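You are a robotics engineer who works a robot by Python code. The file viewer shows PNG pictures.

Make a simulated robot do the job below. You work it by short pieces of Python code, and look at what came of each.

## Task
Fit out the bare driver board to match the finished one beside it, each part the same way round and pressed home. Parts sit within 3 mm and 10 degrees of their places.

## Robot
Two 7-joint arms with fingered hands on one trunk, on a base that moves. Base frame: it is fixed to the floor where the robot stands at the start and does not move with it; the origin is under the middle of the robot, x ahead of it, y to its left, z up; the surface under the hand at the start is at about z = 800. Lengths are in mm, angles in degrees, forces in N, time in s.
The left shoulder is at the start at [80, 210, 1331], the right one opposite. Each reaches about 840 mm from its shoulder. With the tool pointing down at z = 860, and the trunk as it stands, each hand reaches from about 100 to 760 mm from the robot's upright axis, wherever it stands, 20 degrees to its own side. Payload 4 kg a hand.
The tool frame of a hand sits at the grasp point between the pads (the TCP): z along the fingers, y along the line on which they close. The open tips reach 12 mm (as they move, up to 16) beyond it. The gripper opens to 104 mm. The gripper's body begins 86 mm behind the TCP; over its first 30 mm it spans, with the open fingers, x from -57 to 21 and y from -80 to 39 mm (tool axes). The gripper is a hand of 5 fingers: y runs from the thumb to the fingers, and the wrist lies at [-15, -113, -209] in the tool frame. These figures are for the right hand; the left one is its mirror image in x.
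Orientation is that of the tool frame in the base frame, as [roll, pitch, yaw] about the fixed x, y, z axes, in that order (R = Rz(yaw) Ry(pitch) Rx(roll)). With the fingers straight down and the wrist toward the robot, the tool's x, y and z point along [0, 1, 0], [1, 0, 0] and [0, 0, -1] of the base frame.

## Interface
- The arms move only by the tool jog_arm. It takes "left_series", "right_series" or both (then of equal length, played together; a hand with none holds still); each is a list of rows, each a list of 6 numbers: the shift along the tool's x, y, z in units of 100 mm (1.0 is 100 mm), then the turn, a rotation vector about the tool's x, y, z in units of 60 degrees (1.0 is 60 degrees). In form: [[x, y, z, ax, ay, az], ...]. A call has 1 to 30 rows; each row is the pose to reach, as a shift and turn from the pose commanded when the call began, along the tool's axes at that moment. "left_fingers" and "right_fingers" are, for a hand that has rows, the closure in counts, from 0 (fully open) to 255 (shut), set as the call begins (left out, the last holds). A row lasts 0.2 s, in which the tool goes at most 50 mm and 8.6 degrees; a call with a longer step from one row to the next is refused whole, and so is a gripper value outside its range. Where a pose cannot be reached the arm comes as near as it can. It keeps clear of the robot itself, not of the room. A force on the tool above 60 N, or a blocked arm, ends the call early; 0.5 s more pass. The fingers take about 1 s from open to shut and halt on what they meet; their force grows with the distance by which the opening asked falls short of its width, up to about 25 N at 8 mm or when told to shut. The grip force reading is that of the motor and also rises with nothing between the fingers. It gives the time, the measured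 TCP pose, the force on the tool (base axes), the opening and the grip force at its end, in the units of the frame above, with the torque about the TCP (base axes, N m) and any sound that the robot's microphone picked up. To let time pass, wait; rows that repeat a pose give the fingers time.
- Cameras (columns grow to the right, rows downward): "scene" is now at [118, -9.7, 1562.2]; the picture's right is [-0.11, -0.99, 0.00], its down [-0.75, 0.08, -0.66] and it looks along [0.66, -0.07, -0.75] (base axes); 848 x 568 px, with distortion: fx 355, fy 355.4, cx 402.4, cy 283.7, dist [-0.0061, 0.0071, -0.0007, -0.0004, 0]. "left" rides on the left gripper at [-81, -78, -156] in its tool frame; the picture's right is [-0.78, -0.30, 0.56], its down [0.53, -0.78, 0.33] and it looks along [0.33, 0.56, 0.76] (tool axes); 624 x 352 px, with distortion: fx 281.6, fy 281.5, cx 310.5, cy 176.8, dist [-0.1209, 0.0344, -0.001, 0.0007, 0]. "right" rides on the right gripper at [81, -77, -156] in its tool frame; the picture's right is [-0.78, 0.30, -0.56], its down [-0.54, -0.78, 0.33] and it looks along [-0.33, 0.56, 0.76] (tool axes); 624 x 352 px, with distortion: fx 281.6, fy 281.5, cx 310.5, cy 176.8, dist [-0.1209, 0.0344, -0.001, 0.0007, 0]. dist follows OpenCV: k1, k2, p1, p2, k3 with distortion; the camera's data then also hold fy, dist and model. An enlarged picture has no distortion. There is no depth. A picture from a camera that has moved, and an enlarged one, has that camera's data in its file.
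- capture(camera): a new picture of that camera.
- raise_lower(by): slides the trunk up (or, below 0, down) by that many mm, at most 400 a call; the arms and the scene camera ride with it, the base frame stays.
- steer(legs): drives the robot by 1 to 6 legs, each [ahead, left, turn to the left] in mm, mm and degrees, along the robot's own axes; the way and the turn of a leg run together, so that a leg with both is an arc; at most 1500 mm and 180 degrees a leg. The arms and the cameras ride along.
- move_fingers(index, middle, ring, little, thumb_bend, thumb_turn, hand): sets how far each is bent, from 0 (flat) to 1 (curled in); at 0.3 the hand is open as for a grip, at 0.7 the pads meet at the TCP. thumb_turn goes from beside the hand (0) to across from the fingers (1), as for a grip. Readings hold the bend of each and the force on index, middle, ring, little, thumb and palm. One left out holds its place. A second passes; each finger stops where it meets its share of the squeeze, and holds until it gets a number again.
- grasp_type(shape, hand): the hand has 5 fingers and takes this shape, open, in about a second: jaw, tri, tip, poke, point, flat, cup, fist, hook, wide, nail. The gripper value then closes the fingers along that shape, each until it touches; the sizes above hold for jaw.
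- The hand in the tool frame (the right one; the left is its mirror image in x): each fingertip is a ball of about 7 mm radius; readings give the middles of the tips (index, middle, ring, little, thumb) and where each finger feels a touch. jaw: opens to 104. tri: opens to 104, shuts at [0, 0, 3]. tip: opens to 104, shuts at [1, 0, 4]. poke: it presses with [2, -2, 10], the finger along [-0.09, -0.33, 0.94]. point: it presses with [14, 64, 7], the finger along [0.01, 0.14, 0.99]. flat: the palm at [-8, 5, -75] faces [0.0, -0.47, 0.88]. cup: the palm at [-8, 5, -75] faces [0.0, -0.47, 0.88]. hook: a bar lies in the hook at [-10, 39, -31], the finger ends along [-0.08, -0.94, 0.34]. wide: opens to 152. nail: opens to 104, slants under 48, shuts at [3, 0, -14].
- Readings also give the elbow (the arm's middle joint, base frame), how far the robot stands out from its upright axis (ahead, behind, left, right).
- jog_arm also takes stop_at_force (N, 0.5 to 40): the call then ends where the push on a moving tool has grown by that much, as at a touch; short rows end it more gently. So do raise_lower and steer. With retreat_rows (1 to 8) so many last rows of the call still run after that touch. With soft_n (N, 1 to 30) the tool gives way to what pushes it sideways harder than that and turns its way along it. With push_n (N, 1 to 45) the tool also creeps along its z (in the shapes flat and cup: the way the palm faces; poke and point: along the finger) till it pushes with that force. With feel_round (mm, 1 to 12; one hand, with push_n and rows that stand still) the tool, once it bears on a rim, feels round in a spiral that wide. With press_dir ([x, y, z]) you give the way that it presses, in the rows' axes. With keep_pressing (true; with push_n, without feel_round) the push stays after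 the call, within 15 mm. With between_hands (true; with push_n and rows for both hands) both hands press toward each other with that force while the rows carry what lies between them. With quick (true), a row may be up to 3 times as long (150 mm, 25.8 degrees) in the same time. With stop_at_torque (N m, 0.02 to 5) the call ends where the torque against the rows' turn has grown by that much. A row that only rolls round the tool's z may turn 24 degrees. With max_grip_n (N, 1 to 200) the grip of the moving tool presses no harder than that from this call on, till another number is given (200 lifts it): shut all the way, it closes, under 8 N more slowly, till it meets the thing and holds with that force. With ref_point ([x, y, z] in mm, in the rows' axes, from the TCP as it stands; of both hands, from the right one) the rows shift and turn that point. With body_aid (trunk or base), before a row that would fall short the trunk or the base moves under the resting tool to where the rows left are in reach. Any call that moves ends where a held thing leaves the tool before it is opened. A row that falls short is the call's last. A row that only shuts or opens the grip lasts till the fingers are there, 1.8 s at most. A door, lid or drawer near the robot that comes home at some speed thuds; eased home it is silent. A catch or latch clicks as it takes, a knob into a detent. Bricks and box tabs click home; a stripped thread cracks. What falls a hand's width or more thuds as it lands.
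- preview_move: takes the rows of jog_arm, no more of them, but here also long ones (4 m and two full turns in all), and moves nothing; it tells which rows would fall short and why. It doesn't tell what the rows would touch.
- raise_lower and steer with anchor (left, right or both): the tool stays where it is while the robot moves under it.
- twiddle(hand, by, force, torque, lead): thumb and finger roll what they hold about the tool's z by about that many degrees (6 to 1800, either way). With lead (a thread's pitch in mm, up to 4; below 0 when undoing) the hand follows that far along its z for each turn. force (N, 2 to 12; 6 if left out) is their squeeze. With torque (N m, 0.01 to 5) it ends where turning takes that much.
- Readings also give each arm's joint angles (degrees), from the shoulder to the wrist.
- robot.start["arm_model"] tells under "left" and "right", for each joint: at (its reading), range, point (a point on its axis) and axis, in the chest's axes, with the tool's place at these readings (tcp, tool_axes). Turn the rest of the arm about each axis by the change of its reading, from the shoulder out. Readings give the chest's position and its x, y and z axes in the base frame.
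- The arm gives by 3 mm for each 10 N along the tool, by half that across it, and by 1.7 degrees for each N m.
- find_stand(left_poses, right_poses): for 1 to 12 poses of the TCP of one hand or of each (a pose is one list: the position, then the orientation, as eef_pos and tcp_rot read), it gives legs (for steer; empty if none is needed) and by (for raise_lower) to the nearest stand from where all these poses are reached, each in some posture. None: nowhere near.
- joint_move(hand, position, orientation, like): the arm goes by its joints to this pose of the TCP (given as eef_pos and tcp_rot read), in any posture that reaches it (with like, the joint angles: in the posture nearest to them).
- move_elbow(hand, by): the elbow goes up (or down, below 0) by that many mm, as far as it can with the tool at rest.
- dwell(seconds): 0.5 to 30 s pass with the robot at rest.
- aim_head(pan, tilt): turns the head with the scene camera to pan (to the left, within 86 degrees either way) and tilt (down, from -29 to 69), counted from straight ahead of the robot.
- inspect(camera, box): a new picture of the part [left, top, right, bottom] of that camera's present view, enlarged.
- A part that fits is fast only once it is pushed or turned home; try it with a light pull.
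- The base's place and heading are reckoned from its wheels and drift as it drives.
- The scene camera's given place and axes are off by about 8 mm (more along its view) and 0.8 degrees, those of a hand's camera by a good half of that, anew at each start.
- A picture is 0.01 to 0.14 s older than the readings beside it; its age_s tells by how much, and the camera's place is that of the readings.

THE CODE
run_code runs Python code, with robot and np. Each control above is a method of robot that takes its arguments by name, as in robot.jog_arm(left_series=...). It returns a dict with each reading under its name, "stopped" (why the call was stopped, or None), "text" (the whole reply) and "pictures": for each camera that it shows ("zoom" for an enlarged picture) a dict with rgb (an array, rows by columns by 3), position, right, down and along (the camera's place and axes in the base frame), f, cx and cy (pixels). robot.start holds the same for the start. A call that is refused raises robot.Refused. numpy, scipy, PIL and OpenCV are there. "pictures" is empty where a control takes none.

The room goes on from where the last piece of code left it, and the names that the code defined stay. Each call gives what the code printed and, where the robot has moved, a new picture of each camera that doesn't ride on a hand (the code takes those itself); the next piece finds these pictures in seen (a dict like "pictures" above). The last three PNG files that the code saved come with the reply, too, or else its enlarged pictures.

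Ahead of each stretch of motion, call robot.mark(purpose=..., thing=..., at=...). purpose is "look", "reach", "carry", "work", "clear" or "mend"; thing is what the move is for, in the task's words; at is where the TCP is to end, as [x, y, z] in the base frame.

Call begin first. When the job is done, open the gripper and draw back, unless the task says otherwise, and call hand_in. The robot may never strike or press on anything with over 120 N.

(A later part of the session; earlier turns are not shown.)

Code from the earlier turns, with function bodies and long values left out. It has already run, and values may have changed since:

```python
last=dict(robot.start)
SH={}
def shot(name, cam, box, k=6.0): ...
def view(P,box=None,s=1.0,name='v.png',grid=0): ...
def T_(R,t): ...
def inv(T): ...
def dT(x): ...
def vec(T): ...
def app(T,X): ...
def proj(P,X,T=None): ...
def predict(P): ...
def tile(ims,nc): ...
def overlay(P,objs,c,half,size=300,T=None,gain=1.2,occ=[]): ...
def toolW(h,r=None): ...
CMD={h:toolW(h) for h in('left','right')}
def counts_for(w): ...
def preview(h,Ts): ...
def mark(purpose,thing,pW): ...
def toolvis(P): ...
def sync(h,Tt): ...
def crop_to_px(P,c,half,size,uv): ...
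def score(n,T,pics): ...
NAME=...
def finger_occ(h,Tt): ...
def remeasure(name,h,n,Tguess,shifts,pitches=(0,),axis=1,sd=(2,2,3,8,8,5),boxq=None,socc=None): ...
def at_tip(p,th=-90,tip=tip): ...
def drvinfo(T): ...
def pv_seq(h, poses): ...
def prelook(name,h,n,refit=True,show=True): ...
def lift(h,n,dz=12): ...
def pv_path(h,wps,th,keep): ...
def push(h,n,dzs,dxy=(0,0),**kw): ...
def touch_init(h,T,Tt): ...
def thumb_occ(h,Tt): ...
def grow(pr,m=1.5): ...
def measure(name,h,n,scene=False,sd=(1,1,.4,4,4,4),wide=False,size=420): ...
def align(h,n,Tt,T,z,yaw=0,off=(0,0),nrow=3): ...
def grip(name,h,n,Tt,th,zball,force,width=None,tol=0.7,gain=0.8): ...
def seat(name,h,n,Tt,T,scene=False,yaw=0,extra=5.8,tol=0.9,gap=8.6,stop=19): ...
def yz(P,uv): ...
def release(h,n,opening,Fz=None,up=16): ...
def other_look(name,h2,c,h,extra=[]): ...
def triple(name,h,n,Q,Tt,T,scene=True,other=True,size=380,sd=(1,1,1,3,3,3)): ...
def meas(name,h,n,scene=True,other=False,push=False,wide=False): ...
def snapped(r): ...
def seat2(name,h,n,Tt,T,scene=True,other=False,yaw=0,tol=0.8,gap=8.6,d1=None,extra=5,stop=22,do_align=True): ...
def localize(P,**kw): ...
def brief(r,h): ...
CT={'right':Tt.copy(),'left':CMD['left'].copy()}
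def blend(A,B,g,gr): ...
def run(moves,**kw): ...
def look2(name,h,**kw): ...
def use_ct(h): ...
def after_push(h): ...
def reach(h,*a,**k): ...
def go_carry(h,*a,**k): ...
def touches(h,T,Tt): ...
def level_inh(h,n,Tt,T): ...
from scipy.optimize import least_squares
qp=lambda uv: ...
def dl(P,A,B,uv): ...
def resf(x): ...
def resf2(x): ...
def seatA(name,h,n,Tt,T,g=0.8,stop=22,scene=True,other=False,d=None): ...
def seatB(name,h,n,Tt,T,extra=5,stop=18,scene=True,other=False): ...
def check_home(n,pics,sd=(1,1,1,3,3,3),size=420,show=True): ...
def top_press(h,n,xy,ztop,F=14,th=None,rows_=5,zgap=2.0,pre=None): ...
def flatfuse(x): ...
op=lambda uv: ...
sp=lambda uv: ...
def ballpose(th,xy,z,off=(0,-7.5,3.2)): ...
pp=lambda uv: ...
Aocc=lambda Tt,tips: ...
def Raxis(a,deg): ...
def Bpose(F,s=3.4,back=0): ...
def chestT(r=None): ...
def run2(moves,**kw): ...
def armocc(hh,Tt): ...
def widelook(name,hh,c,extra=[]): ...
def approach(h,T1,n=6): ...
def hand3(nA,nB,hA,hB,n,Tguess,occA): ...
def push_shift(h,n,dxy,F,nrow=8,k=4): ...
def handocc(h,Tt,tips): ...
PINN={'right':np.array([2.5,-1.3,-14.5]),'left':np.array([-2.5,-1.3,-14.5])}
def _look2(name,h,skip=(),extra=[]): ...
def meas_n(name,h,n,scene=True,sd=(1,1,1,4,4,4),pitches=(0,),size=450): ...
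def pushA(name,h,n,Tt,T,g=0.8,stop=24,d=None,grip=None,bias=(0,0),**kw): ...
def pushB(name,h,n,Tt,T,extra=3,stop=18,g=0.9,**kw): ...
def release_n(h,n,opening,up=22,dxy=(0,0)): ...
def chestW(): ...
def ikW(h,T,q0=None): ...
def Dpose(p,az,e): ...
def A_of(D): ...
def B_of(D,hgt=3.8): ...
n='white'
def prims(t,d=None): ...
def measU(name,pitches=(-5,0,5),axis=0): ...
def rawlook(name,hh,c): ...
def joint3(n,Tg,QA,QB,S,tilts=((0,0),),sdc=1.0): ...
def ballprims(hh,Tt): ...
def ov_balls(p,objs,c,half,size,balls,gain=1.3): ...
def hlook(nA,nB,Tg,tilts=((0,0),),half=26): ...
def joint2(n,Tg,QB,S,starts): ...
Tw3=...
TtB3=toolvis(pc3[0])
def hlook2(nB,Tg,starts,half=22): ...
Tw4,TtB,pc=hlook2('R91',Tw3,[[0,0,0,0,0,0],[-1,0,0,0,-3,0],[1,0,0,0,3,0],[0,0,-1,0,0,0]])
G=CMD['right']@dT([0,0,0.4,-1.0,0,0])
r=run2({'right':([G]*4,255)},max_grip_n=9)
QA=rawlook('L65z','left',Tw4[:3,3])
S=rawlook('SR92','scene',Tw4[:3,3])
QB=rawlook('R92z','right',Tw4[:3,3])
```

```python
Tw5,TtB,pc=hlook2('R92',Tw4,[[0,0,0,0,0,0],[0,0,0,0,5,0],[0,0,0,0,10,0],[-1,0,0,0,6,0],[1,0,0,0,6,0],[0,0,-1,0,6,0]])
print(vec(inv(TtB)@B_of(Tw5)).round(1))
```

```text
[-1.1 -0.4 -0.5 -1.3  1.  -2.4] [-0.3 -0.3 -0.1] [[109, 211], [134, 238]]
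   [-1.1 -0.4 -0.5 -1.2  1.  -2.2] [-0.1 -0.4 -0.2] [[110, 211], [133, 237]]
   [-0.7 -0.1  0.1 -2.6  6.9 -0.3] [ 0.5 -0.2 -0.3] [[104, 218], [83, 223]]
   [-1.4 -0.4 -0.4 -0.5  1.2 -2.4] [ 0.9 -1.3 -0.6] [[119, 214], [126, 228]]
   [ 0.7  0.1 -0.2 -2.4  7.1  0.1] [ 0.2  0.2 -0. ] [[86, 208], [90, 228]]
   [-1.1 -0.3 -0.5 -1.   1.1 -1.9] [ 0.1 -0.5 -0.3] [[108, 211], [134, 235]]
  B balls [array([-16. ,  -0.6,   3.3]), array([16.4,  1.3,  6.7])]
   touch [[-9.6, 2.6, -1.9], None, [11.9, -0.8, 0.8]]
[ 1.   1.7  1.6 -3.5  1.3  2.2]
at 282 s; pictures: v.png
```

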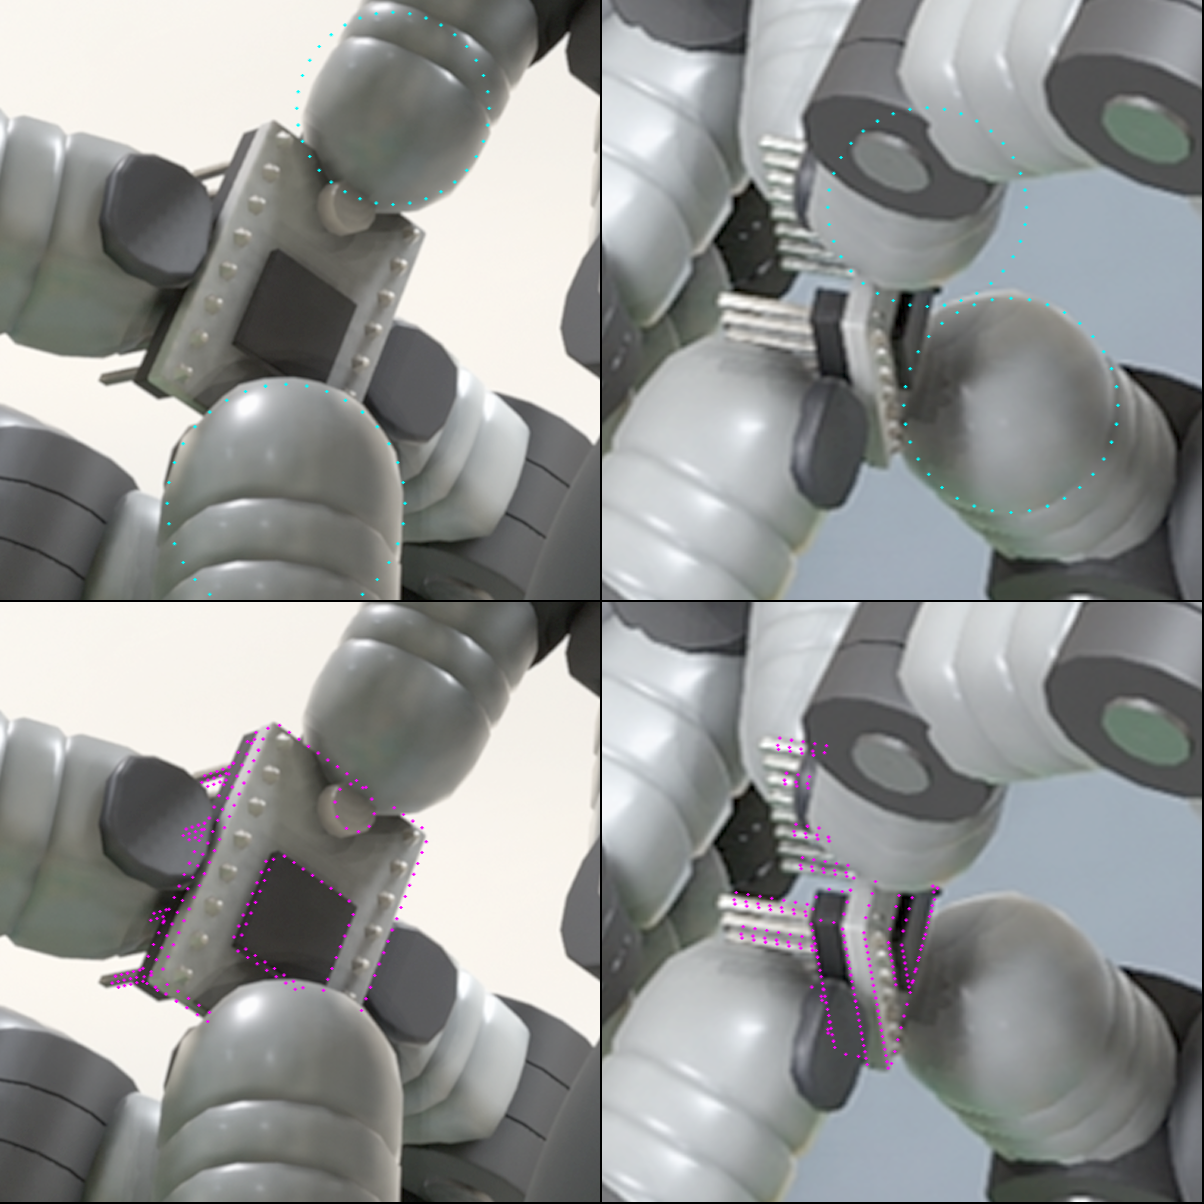

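```python
CT['right']=TtB.copy(); sync('right',TtB); Tp=T_(np.eye(3),PINN['right']); T0=CMD['right'].copy()
Gs=[T0@Tp@dT(np.array([0.3,0.3,0.5,-8,0.5,1.5])*a)@inv(Tp) for a in(0.1,0.6,1,1)]
print(app(Gs[-1],[-15,-113,-209]),preview('right',Gs)[:40]); mark('mend',NAME[n],Gs[-1][:3,3])
r=run2({'right':(Gs,counts_for(24))},max_grip_n=6); print(r['right_fingertips'],r.get('right_touch'),r.get('left_touch'),r['left_finger forces'])
Tw6,TtB,pc=hlook2('R93',Tw5,[[0,0,0,0,0,0],[0,0,.7,0,3,0],[0,0,.7,0,-3,0],[-1,0,0.5,0,0,0],[1,0,0.5,0,0,0]])
print(vec(inv(TtB)@B_of(Tw6)).round(1))
```

```text
[279.4   57.67  50.49] every row is in reach
right fingertips a
r t 283.1 W [ 75.2  95.8 173.5] F [-0.7, -1.5, -3.4] w 24.6 ff 0.0 0.0 3.6 q [18, -4, -17, 77, 130, -87, -116] ['the right wrist leant on something, up to 48 N', 'hardest press of base, trunk or arm so far: 47 N']
[[1.7, 20.5, -12.9], [-7.7, -4.1, -52.1], [-24.8, -6.6, -60.5], [-36.1, -8.4, -65.9], [3.1, -21.1, -15.1]] [None, None, None, None, [3.6, -15.7, -11.1]] [[0.2, 5.3, -8.1], None, None, None, [1.1, -8.7, -8.2]] [4.7, 0.1, 0.0, 0.0, 4.5, 0.0]
   [ 0.1 -0.4  0.2  3.8 -0.8  0. ] [0.6 0.3 0.3] [[87, 214], [87, 281]]
   [ 0.2 -0.2  1.   2.4  3.8  2.6] [0.5 1.  0.5] [[87, 214], [109, 279]]
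   [ 0.2 -0.3  0.5  3.2 -3.  -1.1] [0.5 0.6 0.4] [[94, 214], [89, 283]]
   [-0.9 -0.4  1.2  3.   3.   1.9] [0.9 0.6 0.2] [[105, 225], [109, 282]]
   [ 1.5 -0.2  0.7  3.   4.   2.9] [0.7 0.6 0.4] [[79, 203], [111, 288]]
  B balls [array([-25.7,   2.7,   2.7]), array([15.9,  1.4,  3.9])]
   touch [None, None, [10.4, 0.8, 0.1]]
[ 1.5 -4.2 -0.1  1.4 -1.6  0. ]
at 283 s; hardest press of base, trunk or arm so far: 47 N; pictures: scene, v.png
```

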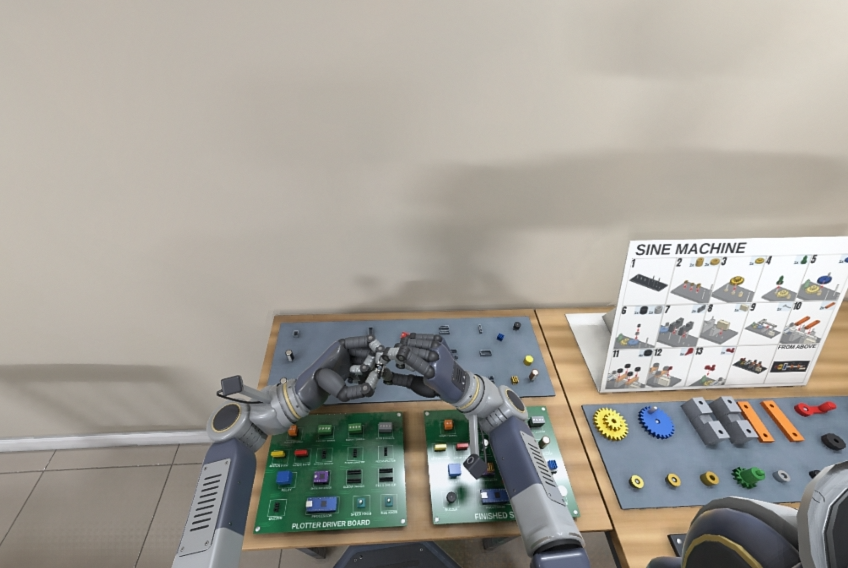

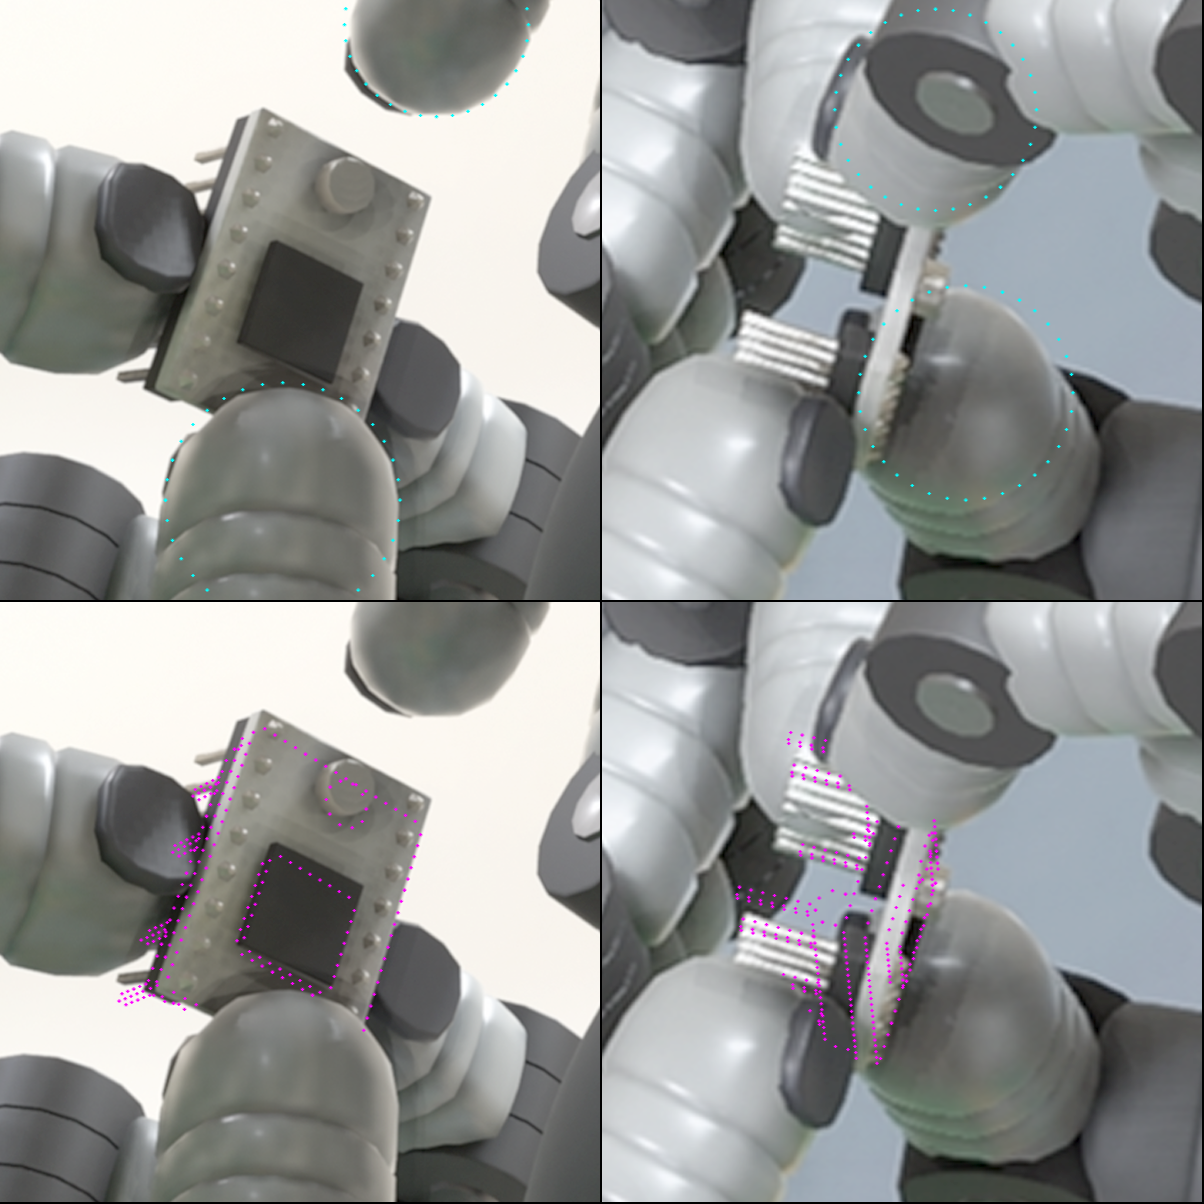

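```python
QB,S=SH['R93z'],SH['SR93']
Tw7,pc,x=joint2('whiteU',Tw6,QB,S,[[-2,0,0,0,6,0],[-1.5,0,.5,0,9,0],[-2.5,0,.5,0,9,0],[-2,0,0,0,12,0],[-2,-1,0,0,9,0],[-1,-1,0,0,9,-3]])
TtB=toolvis(pc[0]); print([app(inv(Tw7)@TtB,last['right_fingertips'][i]).round(1) for i in(0,4)],vec(inv(TtB)@B_of(Tw7)).round(1),'actual vs CMD',vec(inv(CMD['right'])@TtB).round(1))
print(Tw7.round(2)); print('A balls',[app(inv(Tw7)@toolW('left'),last['left_fingertips'][i]).round(1) for i in(0,4)]); print('wrist now',app(TtB,[-15,-113,-209]),'wrist wanted',app(B_of(Tw7),[-15,-113,-209]))
QA=rawlook('L66z','left',Tw7[:3,3])
view(tile([ov_balls(p,[(Tw7,prims('drvU'))],Tw7[:3,3],22,520,ballprims('right',TtB),gain=1.5) for p in pc]+[overlay(QA,[],app(Tw7,[0,0,-2]),24,size=520,gain=1.5)],3))
print([l for l in last['text'].split('\n') if not l.startswith(('left_','right_'))])
```

```text
[-1.4 -0.1 -0.9 -0.5  8.9  4.4] [0.2 0.7 0.4] [[143, 218], [110, 266]]
   [-1.1 -0.1  0.8 -0.3  9.1  4.3] [1.5 0.5 0.4] [[144, 223], [149, 282]]
   [-1.3 -0.   0.9 -0.2  9.5  2.5] [1.5 0.9 0.6] [[113, 225], [151, 282]]
   [-1.3 -0.1  0.  -2.3 13.2  6.2] [0.2 1.2 0.7] [[125, 220], [110, 244]]
   [-1.1 -0.3  0.4 -2.9 10.3  4.1] [0.2 1.3 0.8] [[119, 226], [132, 272]]
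   [-0.7 -1.   0.8 -0.1  9.5  2.7] [0.9 0.2 0.2] [[115, 218], [166, 291]]
[array([-24.6,   4.7,  -1.5]), array([16.1,  0.2,  6.3])] [ 1.9 -1.4 -0.6 -7.7 -1.2 -4.4] actual vs CMD [-1.   5.4 -0.5  0.1 -0.5 -1.3]
[[ -0.11   0.29   0.95  85.27]
 [  0.15   0.95  -0.27  88.12]
 [ -0.98   0.11  -0.15 167.8 ]
 [  0.     0.     0.     1.  ]]
A balls [array([  3. ,  10. , -10.2]), array([  3.9, -14.7, -10.5])]
wrist now [280.63  58.91  56.53] wrist wanted [266.01  67.38  29.93]
['time: 283.1', "right joints allow a turn about the tool's z of: [90.0, -80.0]", 'the right wrist leant on something, up to 48 N', 'trunk travel left (down, up): [-606.0, 234.0]', 'robot x, y, heading: [339.1, 36.9, -0.2]', 'stands out: [444.0, 270.0, 292.0, 290.0]', 'chest position: [334.5, 37.3, 1232.7]', 'chest axes: [[1.0, -0.004, 0.0026], [0.004, 1.0, -0.0009], [-0.0026, 0.0009, 1.0]]', 'head pan, tilt: [-6.5, 48.5]', 'hardest press of base, trunk or arm so far: 47 N']
at 283 s; hardest press of base, trunk or arm so far: 47 N; pictures: v.png
```

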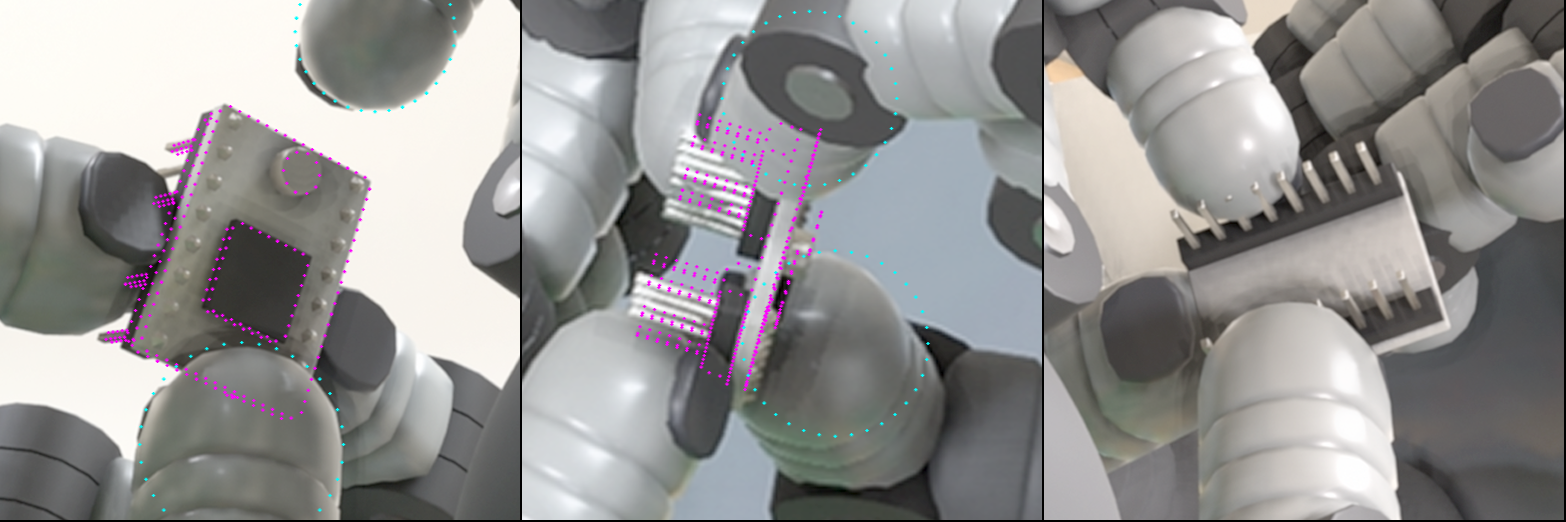

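```python
As={k:toolW('left',SH[k]['read']) for k in('L62z','L63z','R91z','R92z','R93z')}
for k,v in As.items(): print(k,v[:3,3].round(1),vec(inv(As['L62z'])@v).round(1))
An=blend(blend(As['L62z'],As['L63z'],.5,.5),As['R91z'],.33,.33)
Dn=An@inv(As['R93z'])@Tw7; print('driver once free',Dn[:3,3].round(1),Dn[:3,2].round(2))
def assembly(a):
    M=T_(np.eye(3),Dn[:3,3]+np.array([0,5,55])*a)@T_(Raxis(Dn[:3,1],-6*a),[0,0,0])@T_(np.eye(3),-Dn[:3,3]); return M
CA=CMD['left'].copy(); CB=CMD['right'].copy(); rel=vec(inv(CB)@B_of(Dn,hgt=4.5)); print('rel',rel.round(1),'CMD A vs nominal',vec(inv(CA)@An).round(1))
al=[0.12,0.38,0.68,0.92,1,1]
TsA=[assembly(a)@An@inv(An)@CA for a in al]; TsB=[assembly(a)@CB@dT(rel*a) for a in al]
for Ta,Tb in zip(TsA,TsB): print('A wrist',app(Ta,[15,-113,-209]).round(0),'B wrist',app(Tb,[-15,-113,-209]).round(0),'B cam',app(Tb,[81,-77,-156]).round(0))
print((assembly(1)@Dn)[:3,2].round(2)); print(preview('left',TsA)[:40],preview('right',TsB)[:40])
```

```text
L62z [ 90.4  90.1 163.4] [0. 0. 0. 0. 0. 0.]
L63z [ 90.3  90.3 163.9] [-0.5  0.2 -0.1 -0.2  0.   0.1]
R91z [ 90.1  90.2 163.5] [-0.2  0.1 -0.3 -0.2  0.   0.1]
R92z [ 88.4  90.6 163.9] [-0.9  0.  -1.9 -0.2  0.   0.1]
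R93z [ 88.6  86.4 165.7] [-2.7 -3.8 -0.2 -0.1 -0.   0.3]
driver once free [ 86.9  91.9 165.7] [ 0.95 -0.27 -0.15]
rel [-3.2  1.7 -2.4 -7.6 -1.7 -5.5] CMD A vs nominal [-0.5  0.6  1.1  0.  -0.3  0. ]
A wrist [-133.   37.  103.] B wrist [280.  59.  57.] B cam [204. -21.  91.]
A wrist [-131.   38.  112.] B wrist [280.  62.  70.] B cam [204. -18. 103.]
A wrist [-129.   39.  122.] B wrist [280.  65.  85.] B cam [203. -15. 116.]
A wrist [-127.   41.  131.] B wrist [281.  68.  98.] B cam [203. -12. 127.]
A wrist [-127.   41.  134.] B wrist [281.  70. 102.] B cam [203. -11. 130.]
A wrist [-127.   41.  134.] B wrist [281.  70. 102.] B cam [203. -11. 130.]
[ 0.96 -0.29 -0.05]
every row is in reach
left fingertips at every row is in reach
right fingertips a
at 283 s; hardest press of base, trunk or arm so far: 47 N; pictures: scene
```

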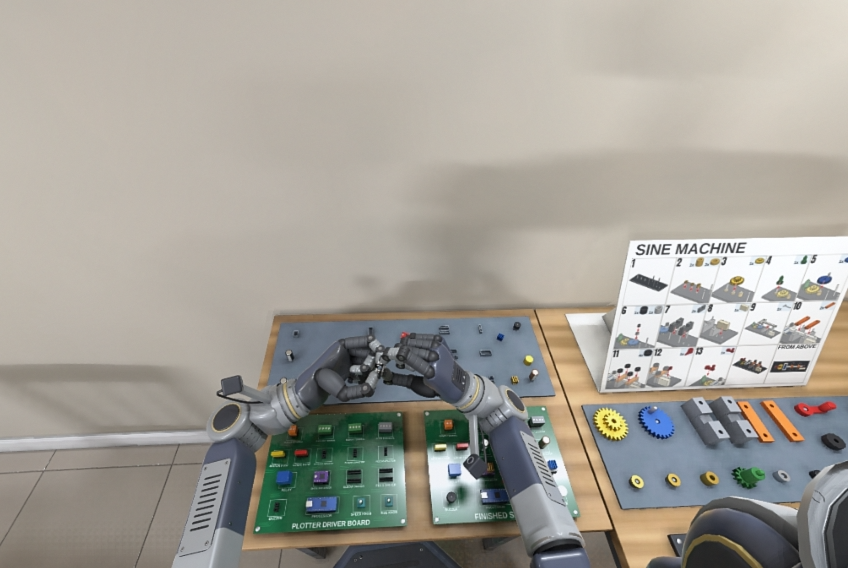

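```python
mark('mend',NAME[n],TsB[-1][:3,3])
r=run2({'left':(TsA,None),'right':(TsB,counts_for(31))}); print(r['right_fingertips'],r.get('right_touch'),r.get('left_touch'),r['left_finger forces'],r['chest position'])
def hlook2(nB,Tg,starts,half=22):
    TtA=toolW('left'); TtB=toolW('right'); c=Tg[:3,3]; QB=rawlook(nB+'z','right',c)
    S=shot('S'+nB,'scene',[280,300,490,480],6); S['T']=predict(S); localize(S,extra=armocc('left',TtA)+armocc('right',TtB),sd=(1.5,.2)); TtB=toolvis(QB)
    oc=[(TtA,handocc('left',TtA,last['left_fingertips'])[0][1][:35]),(TtB,handocc('right',TtB,last['right_fingertips'])[0][1][:56])]
    oc=[(T_,[(a,b,r_-1) for a,b,r_ in s]) for T_,s in oc]
    for p in (QB,S): p['occ']=oc
    T,pc,x=joint2('whiteU',Tg,QB,S,starts); TtB=toolvis(pc[0])
    print('  B balls',[app(inv(T)@TtB,last['right_fingertips'][i]).round(1) for i in(0,4)],'to go',vec(inv(TtB)@B_of(T)).round(1)); touches('right',T,TtB)
    view(tile([ov_balls(p,[],app(T,[0,0,0]),half,560,ballprims('right',TtB),gain=1.5) for p in pc]+[overlay(p,[(T,prims('drvU'))],T[:3,3],half,size=560,gain=1.5,occ=oc) for p in pc],2)); return T,TtB,pc
Tg=toolW('left')@inv(As['R93z'])@Tw7
ST=[[0,0,0,0,0,0],[0,0,1,0,3,0],[0,0,1,0,-3,0],[-1.5,0,0.5,0,0,0],[1.5,0,0.5,0,0,0],[0,1.5,0.5,0,0,0],[0,-1.5,0.5,0,0,0]]
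Tw8,TtB,pc=hlook2('R94',Tg,ST,half=26)
```

```text
l t 284.5 W [ 90.8  97.1 218. ] F [-0.2, -0.1, 1.1] w 9.9 ff 3.5 0.0 4.2 q [16, -3, -18, 92, 106, -72, 1] ['the right wrist leant on something, up to 48 N', 'hardest press of base, trunk or arm so far: 48 N']
r t 284.5 W [ 74.5 104.  223.8] F [-0.1, -0.7, -0.1] w 31.1 ff 0.0 0.0 0.1 q [18, -4, -17, 86, 130, -83, -114] ['the right wrist leant on something, up to 48 N', 'hardest press of base, trunk or arm so far: 48 N']
[[1.9, 22.8, -13.4], [-9.7, -3.7, -46.6], [-25.1, -6.7, -55.1], [-35.7, -9.4, -61.3], [2.2, -23.4, -16.4]] None [[0.5, 5.4, -8.2], None, None, None, [1.0, -8.5, -7.5]] [3.5, 0.0, 0.0, 0.0, 4.2, 0.0] [340.9, 37.3, 1231.9]
   [-0.2  0.1 -0.5 -4.1  4.2 -1.5] [ 0.4 -0.4 -0.3] [[38, 243], [111, 254]]
   [-0.1 -0.4  0.7  3.5  4.9 -2.1] [ 0.3 -0.  -0.1] [[44, 232], [100, 245]]
   [-0.3 -0.1  0.6 -1.6 -1.6  0.2] [ 0.6 -0.3 -0.3] [[48, 243], [95, 262]]
   [-1.1  0.5 -0.5 -4.4  2.7 -0.8] [ 0.6 -0.2 -0.1] [[45, 246], [108, 244]]
   [ 0.5 -0.5  0.3  0.3  0.8 -1.6] [-0.4 -0.1 -0.1] [[45, 233], [108, 266]]
   [-0.3  2.1 -1.1 -7.7  3.8  1.2] [ 0.3 -0.2 -0.1] [[43, 239], [113, 239]]
   [-0.2 -0.9 -0.6 -5.6  4.5 -1.6] [ 0.9 -0.8 -0.6] [[44, 242], [133, 293]]
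  B balls [array([-26.2,  -1.8,  -0.2]), array([19.6, -1.3,  6.8])] to go [-0.6 -1.2 -0.5 -5.   5.7  1.6]
   touch [None, None, None]
at 285 s; hardest press of base, trunk or arm so far: 48 N; pictures: scene, v.png
```

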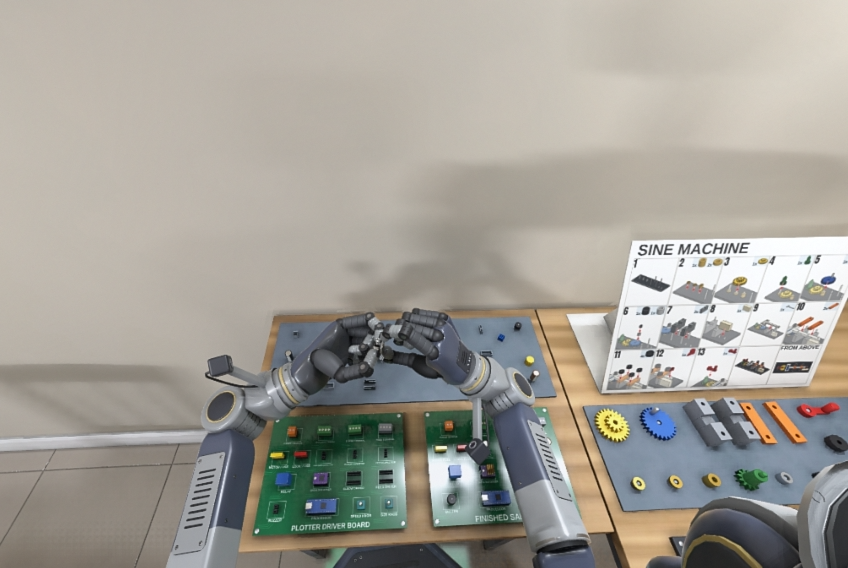

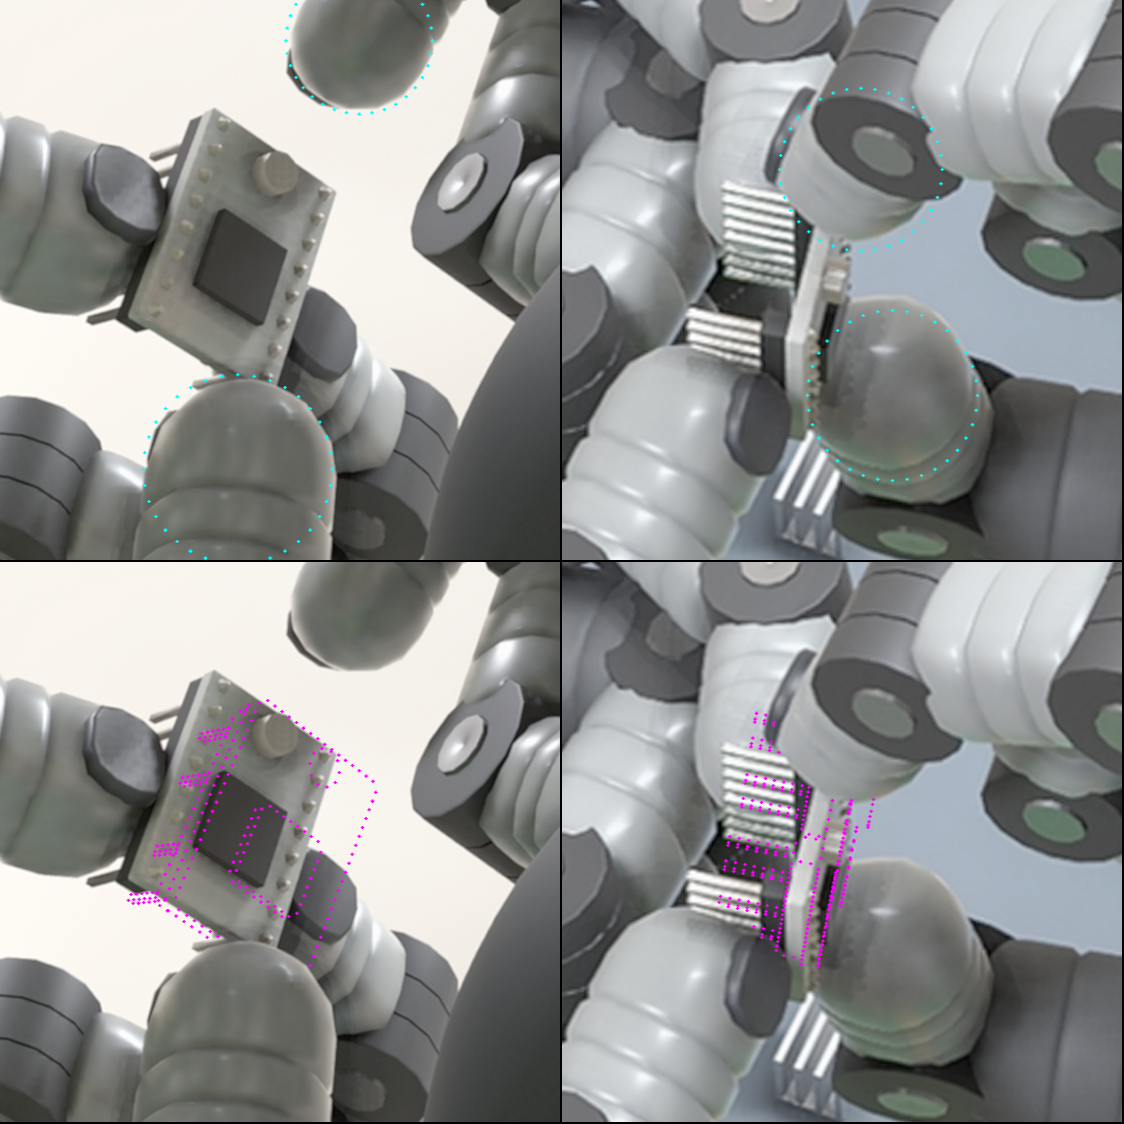

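```python
QB,S=pc; cc=Tw8[:3,3]
bp=lambda uv: crop_to_px(QB,cc,26,560,uv); sp=lambda uv: crop_to_px(S,cc,26,560,np.array(uv)-[562,0])
ptsB=[((-11.05,-8.05,0),(216,109)),((-11.05,8.05,0),(336,187)),((11.05,-8.05,0),(133,316)),((-1.87,-3.9,1),(224,211)),((-1.87,3.9,1),(286,252)),((5.95,3.9,1),(262,325)),((5.95,-3.9,1),(198,285)),((-7.93,.13,2.04),(279,173))]
ptsS=[((-11.05,-8.05,0),(808,337)),((-11.05,-8.05,-1.6),(790,335)),((11.05,-8.05,0),(807,438)),((-8.89,-6.35,-10.8),(688,312)),((-8.89,6.35,-10.8),(724,185))]
QB0=SH['R94z']['T'].copy()
def rs(x):
    T=Tw8@dT(x[:6]); Tc=T_(QB0[:3,:3],QB0[:3,3]+x[6:9]); r=[]
    for X,uv in ptsB: r+=list((proj(QB,app(T,X),Tc)-bp(uv))/(QB['f']/170))
    for X,uv in ptsS: r+=list((proj(S,app(T,X))-sp(uv))/(S['f']/520))
    return np.r_[np.array(r)/0.2,x[6:9]/1.2]
o=least_squares(rs,np.zeros(9),loss='soft_l1'); print(o.x.round(1),(rs(o.x)*0.2).round(1))
Tm=Tw8@dT(o.x[:6]); QBc=dict(QB,T=T_(QB0[:3,:3],QB0[:3,3]+o.x[6:9]))
Tw9,pc9,x=joint2('whiteU',Tm,QBc,S,[[0,0,0,0,0,0]]); TtB=toolvis(pc9[0])
print('B balls',[app(inv(Tw9)@TtB,last['right_fingertips'][i]).round(1) for i in(0,4)],'to go',vec(inv(TtB)@B_of(Tw9)).round(1))
print('A balls',[app(inv(Tw9)@toolW('left'),last['left_fingertips'][i]).round(1) for i in(0,4)])
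view(tile([ov_balls(p,[(Tw9,prims('drvU'))],Tw9[:3,3],24,640,ballprims('right',TtB),gain=1.5) for p in pc9],2))
```

```text
[-1.1 -3.7 -1.   1.  -4.2  1.7  0.7  0.1  0.2] [-0.1 -0.3  0.   0.4  0.4 -0.  -0.  -0.1 -0.1 -0.1 -0.1  0.1 -0.1  0.   0.2  0.1 -0.1  0.2 -0.1  0.1  0.  -0.1  0.5 -0.1 -0.1 -0.   0.1  0.   0. ]
   [-0.2 -0.5  0.1  1.6 -1.1 -0.1] [ 0.3 -0.7 -0.2] [[172, 257], [171, 303]]
B balls [array([-25.1,   3.5,   2.9]), array([21.1,  2.9,  5.7])] to go [ 3.6 -1.1  0.   0.3  3.1 -0.2]
A balls [array([ 4.6, 15.6, -8.5]), array([  5.1, -10.8, -10.4])]
at 285 s; hardest press of base, trunk or arm so far: 48 N; pictures: v.png
```

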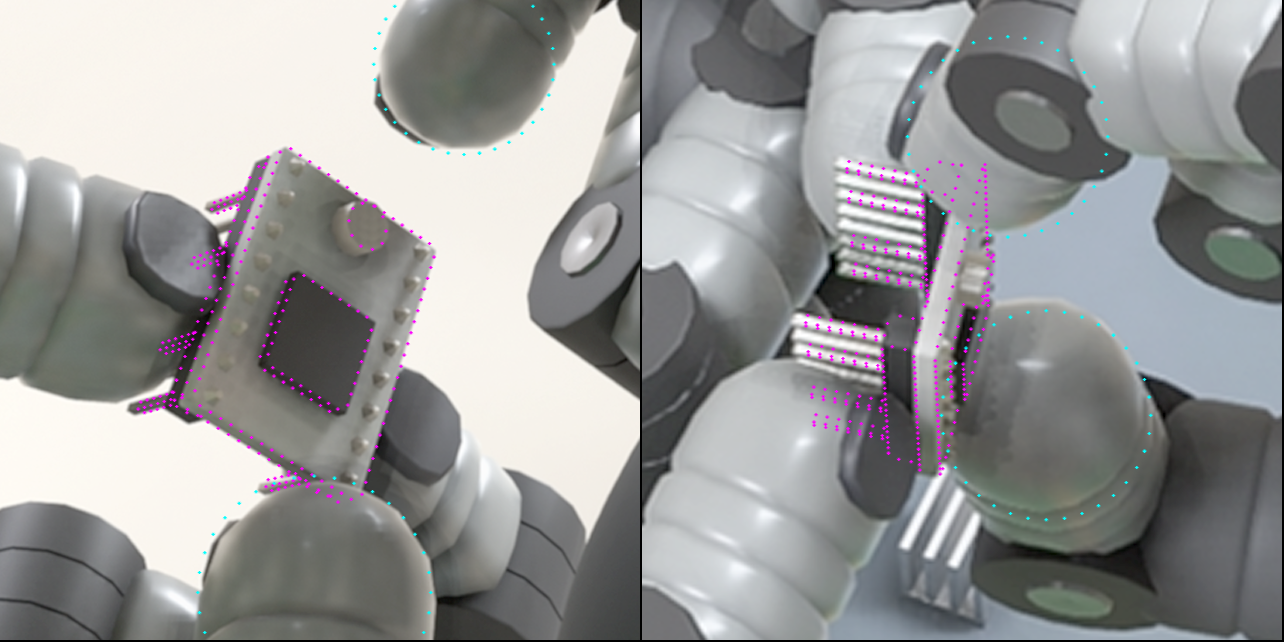

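```python
CT['right']=TtB.copy(); sync('right',TtB); T0=CMD['right'].copy()
G=T0@Tp@dT([3.6,-1.5,0.4,-1.5,2.5,0])@inv(Tp); print(app(G,[-15,-113,-209]))
assert app(G,[-15,-113,-209])[2]>88
mark('mend',NAME[n],G[:3,3]); r=run2({'right':([blend(T0,G,.6,.6),G],counts_for(27))}); print(r['right_fingertips'],r.get('right_touch'))
Tw10,TtB,pc=hlook2('R95',Tw9,[[0,0,0,0,0,0],[0,0,.7,0,2,0],[0,0,.7,0,-2,0]],half=24)
```

```text
[276.24  75.82  98.23]
r t 285.4 W [ 75.3  99.9 221.7] F [-0.2, 0.2, 0.4] w 26.5 ff 0.1 0.0 0.1 q [18, -3, -17, 84, 132, -85, -113] ['hardest press of base, trunk or arm so far: 48 N']
[[1.8, 21.3, -13.3], [-9.7, -3.7, -46.6], [-25.3, -6.5, -56.3], [-36.4, -8.5, -61.7], [3.3, -20.7, -14.9]] None
   [ 1.4  0.3  0.2  1.7 -0.9 -0.7] [-1.  -0.1  0.4] [[121, 223], [146, 252]]
   [ 1.1  0.4  0.  -0.4 -0.7 -0.7] [-0.3 -1.2 -0.1] [[158, 232], [154, 261]]
   [ 1.1  0.3  0.  -0.5 -0.7 -0.8] [-0.3 -1.2 -0.1] [[160, 233], [153, 261]]
  B balls [array([-22.3,  -0.8,   3.2]), array([19.7, -2. ,  2.9])] to go [-1.  -0.4 -0.3  2.6  1.2  0.3]
   touch [None, None, None]
at 285 s; hardest press of base, trunk or arm so far: 48 N; pictures: scene, v.png
```

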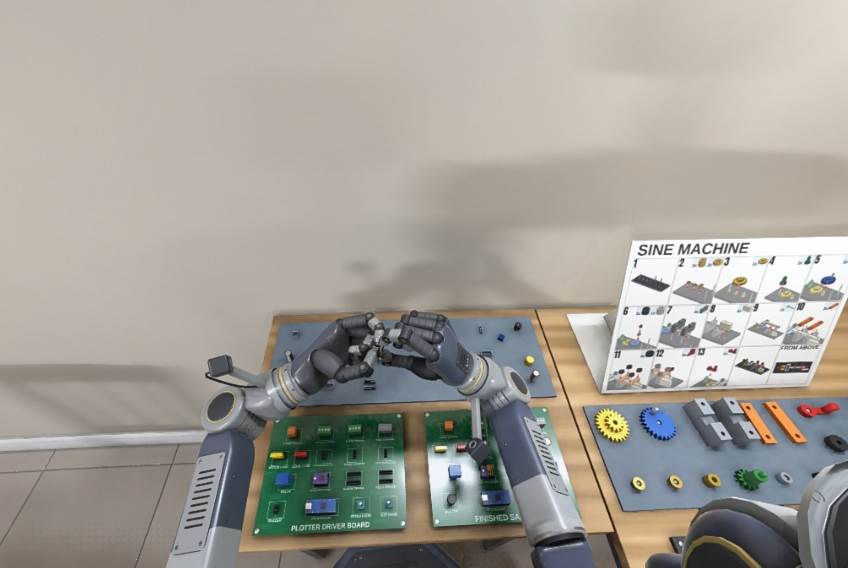

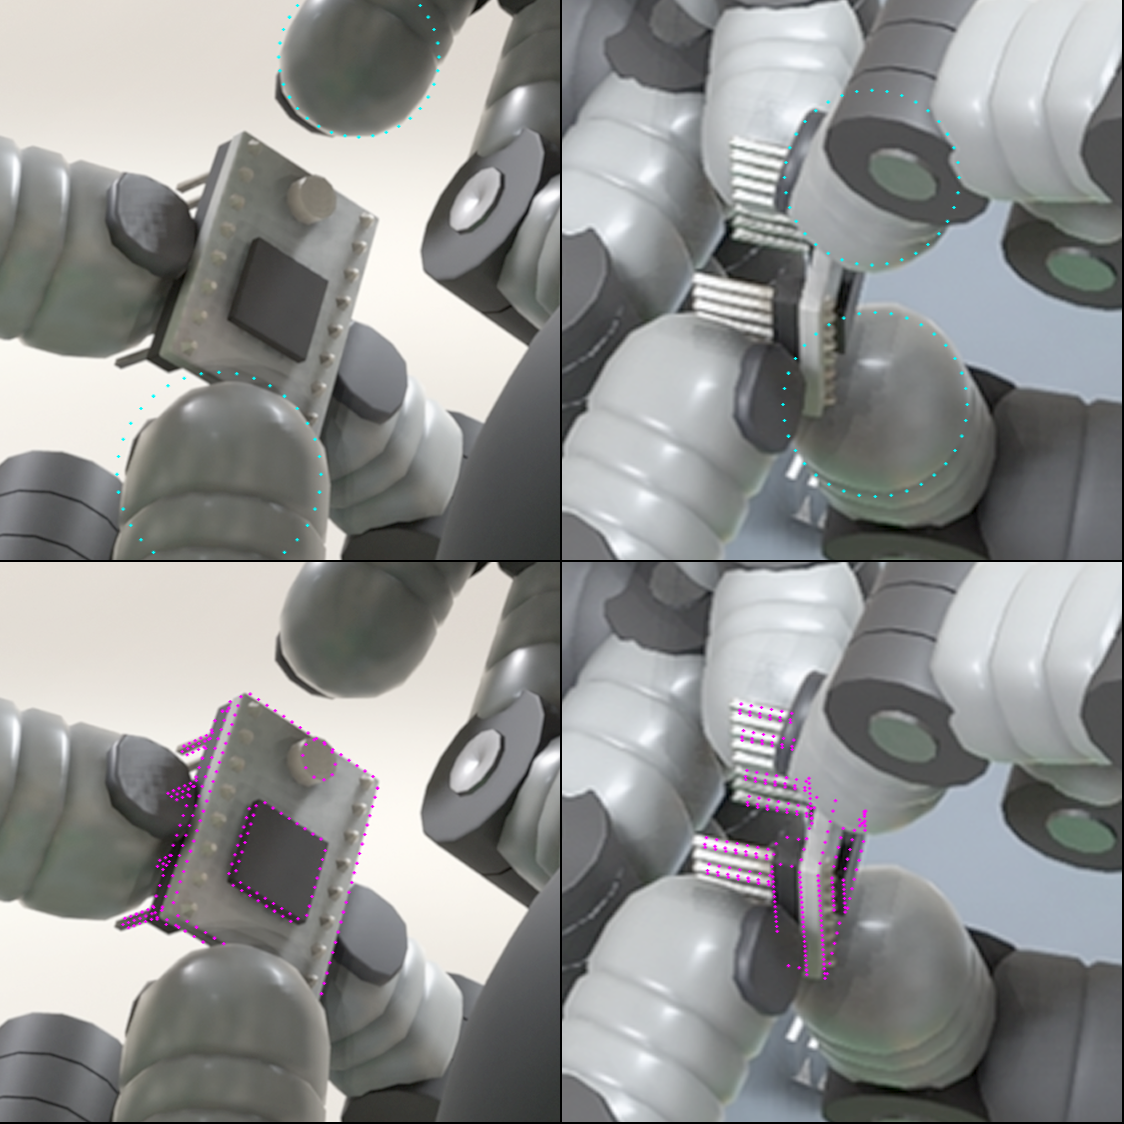

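```python
CT['right']=TtB.copy(); sync('right',TtB); G=CMD['right']@dT([-0.7,-0.3,0,0,0,0])
r=run2({'right':([G,G],255)},max_grip_n=7); print(r['right_fingertips'],r.get('right_touch'),r.get('left_touch'),r['left_finger forces'],r['left_force'])
Tw11,TtB,pc=hlook2('R96',Tw10,[[0,0,0,0,0,0],[0,0,-.7,0,3,0],[0,0,-.7,0,-3,0],[1,0,-.5,0,0,0],[-1,0,-.5,0,0,0]],half=22)
QA=rawlook('L67z','left',Tw11[:3,3]); view(overlay(QA,[],app(Tw11,[0,0,-2]),24,size=600,gain=1.7),name='w.png')
```

```text
r t 286.7 W [ 75.6 100.4 221.2] F [-0.4, -2.1, 0.0] w 16.4 ff 7.4 0.1 7.4 q [18, -2, -17, 84, 132, -86, -113] ['hardest press of base, trunk or arm so far: 48 N']
[[2.8, 14.5, -12.8], [-8.1, -3.4, -52.9], [-25.6, -6.7, -60.6], [-36.7, -7.6, -66.3], [2.4, -16.9, -15.7]] [[1.7, 9.8, -9.3], None, None, None, [4.4, -11.8, -8.8]] [[1.4, 5.6, -8.3], None, None, None, [1.3, -8.8, -8.6]] [4.0, 0.1, 0.0, 0.0, 4.9, 0.0] [-0.1, 1.6, -0.1]
   [-0.7 -0.3 -0.3 -0.7  1.9  0.3] [-0.4 -0.3 -0. ] [[143, 216], [153, 254]]
   [-0.7 -0.3 -0.3 -0.6  1.9  0.3] [-0.4 -0.3 -0.1] [[142, 216], [153, 254]]
   [-0.7 -0.3 -0.3 -0.6  1.9  0.3] [-0.4 -0.3 -0. ] [[142, 216], [153, 254]]
   [-0.  -0.4 -0.3 -0.5  1.5 -0.3] [-0.5 -0.3 -0.6] [[137, 214], [137, 251]]
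   [-0.8 -0.2 -0.3 -0.5  2.   0.4] [-0.3 -0.3 -0. ] [[141, 216], [148, 253]]
  B balls [array([-15.2,   0.3,   2.7]), array([16.2,  0.7,  5.2])] to go [1.  0.5 0.5 0.6 1.9 0.1]
   touch [[-10.5, 1.5, -0.9], None, [11.1, -1.1, -1.7]]
at 287 s; hardest press of base, trunk or arm so far: 48 N; pictures: scene, v.png, w.png
```

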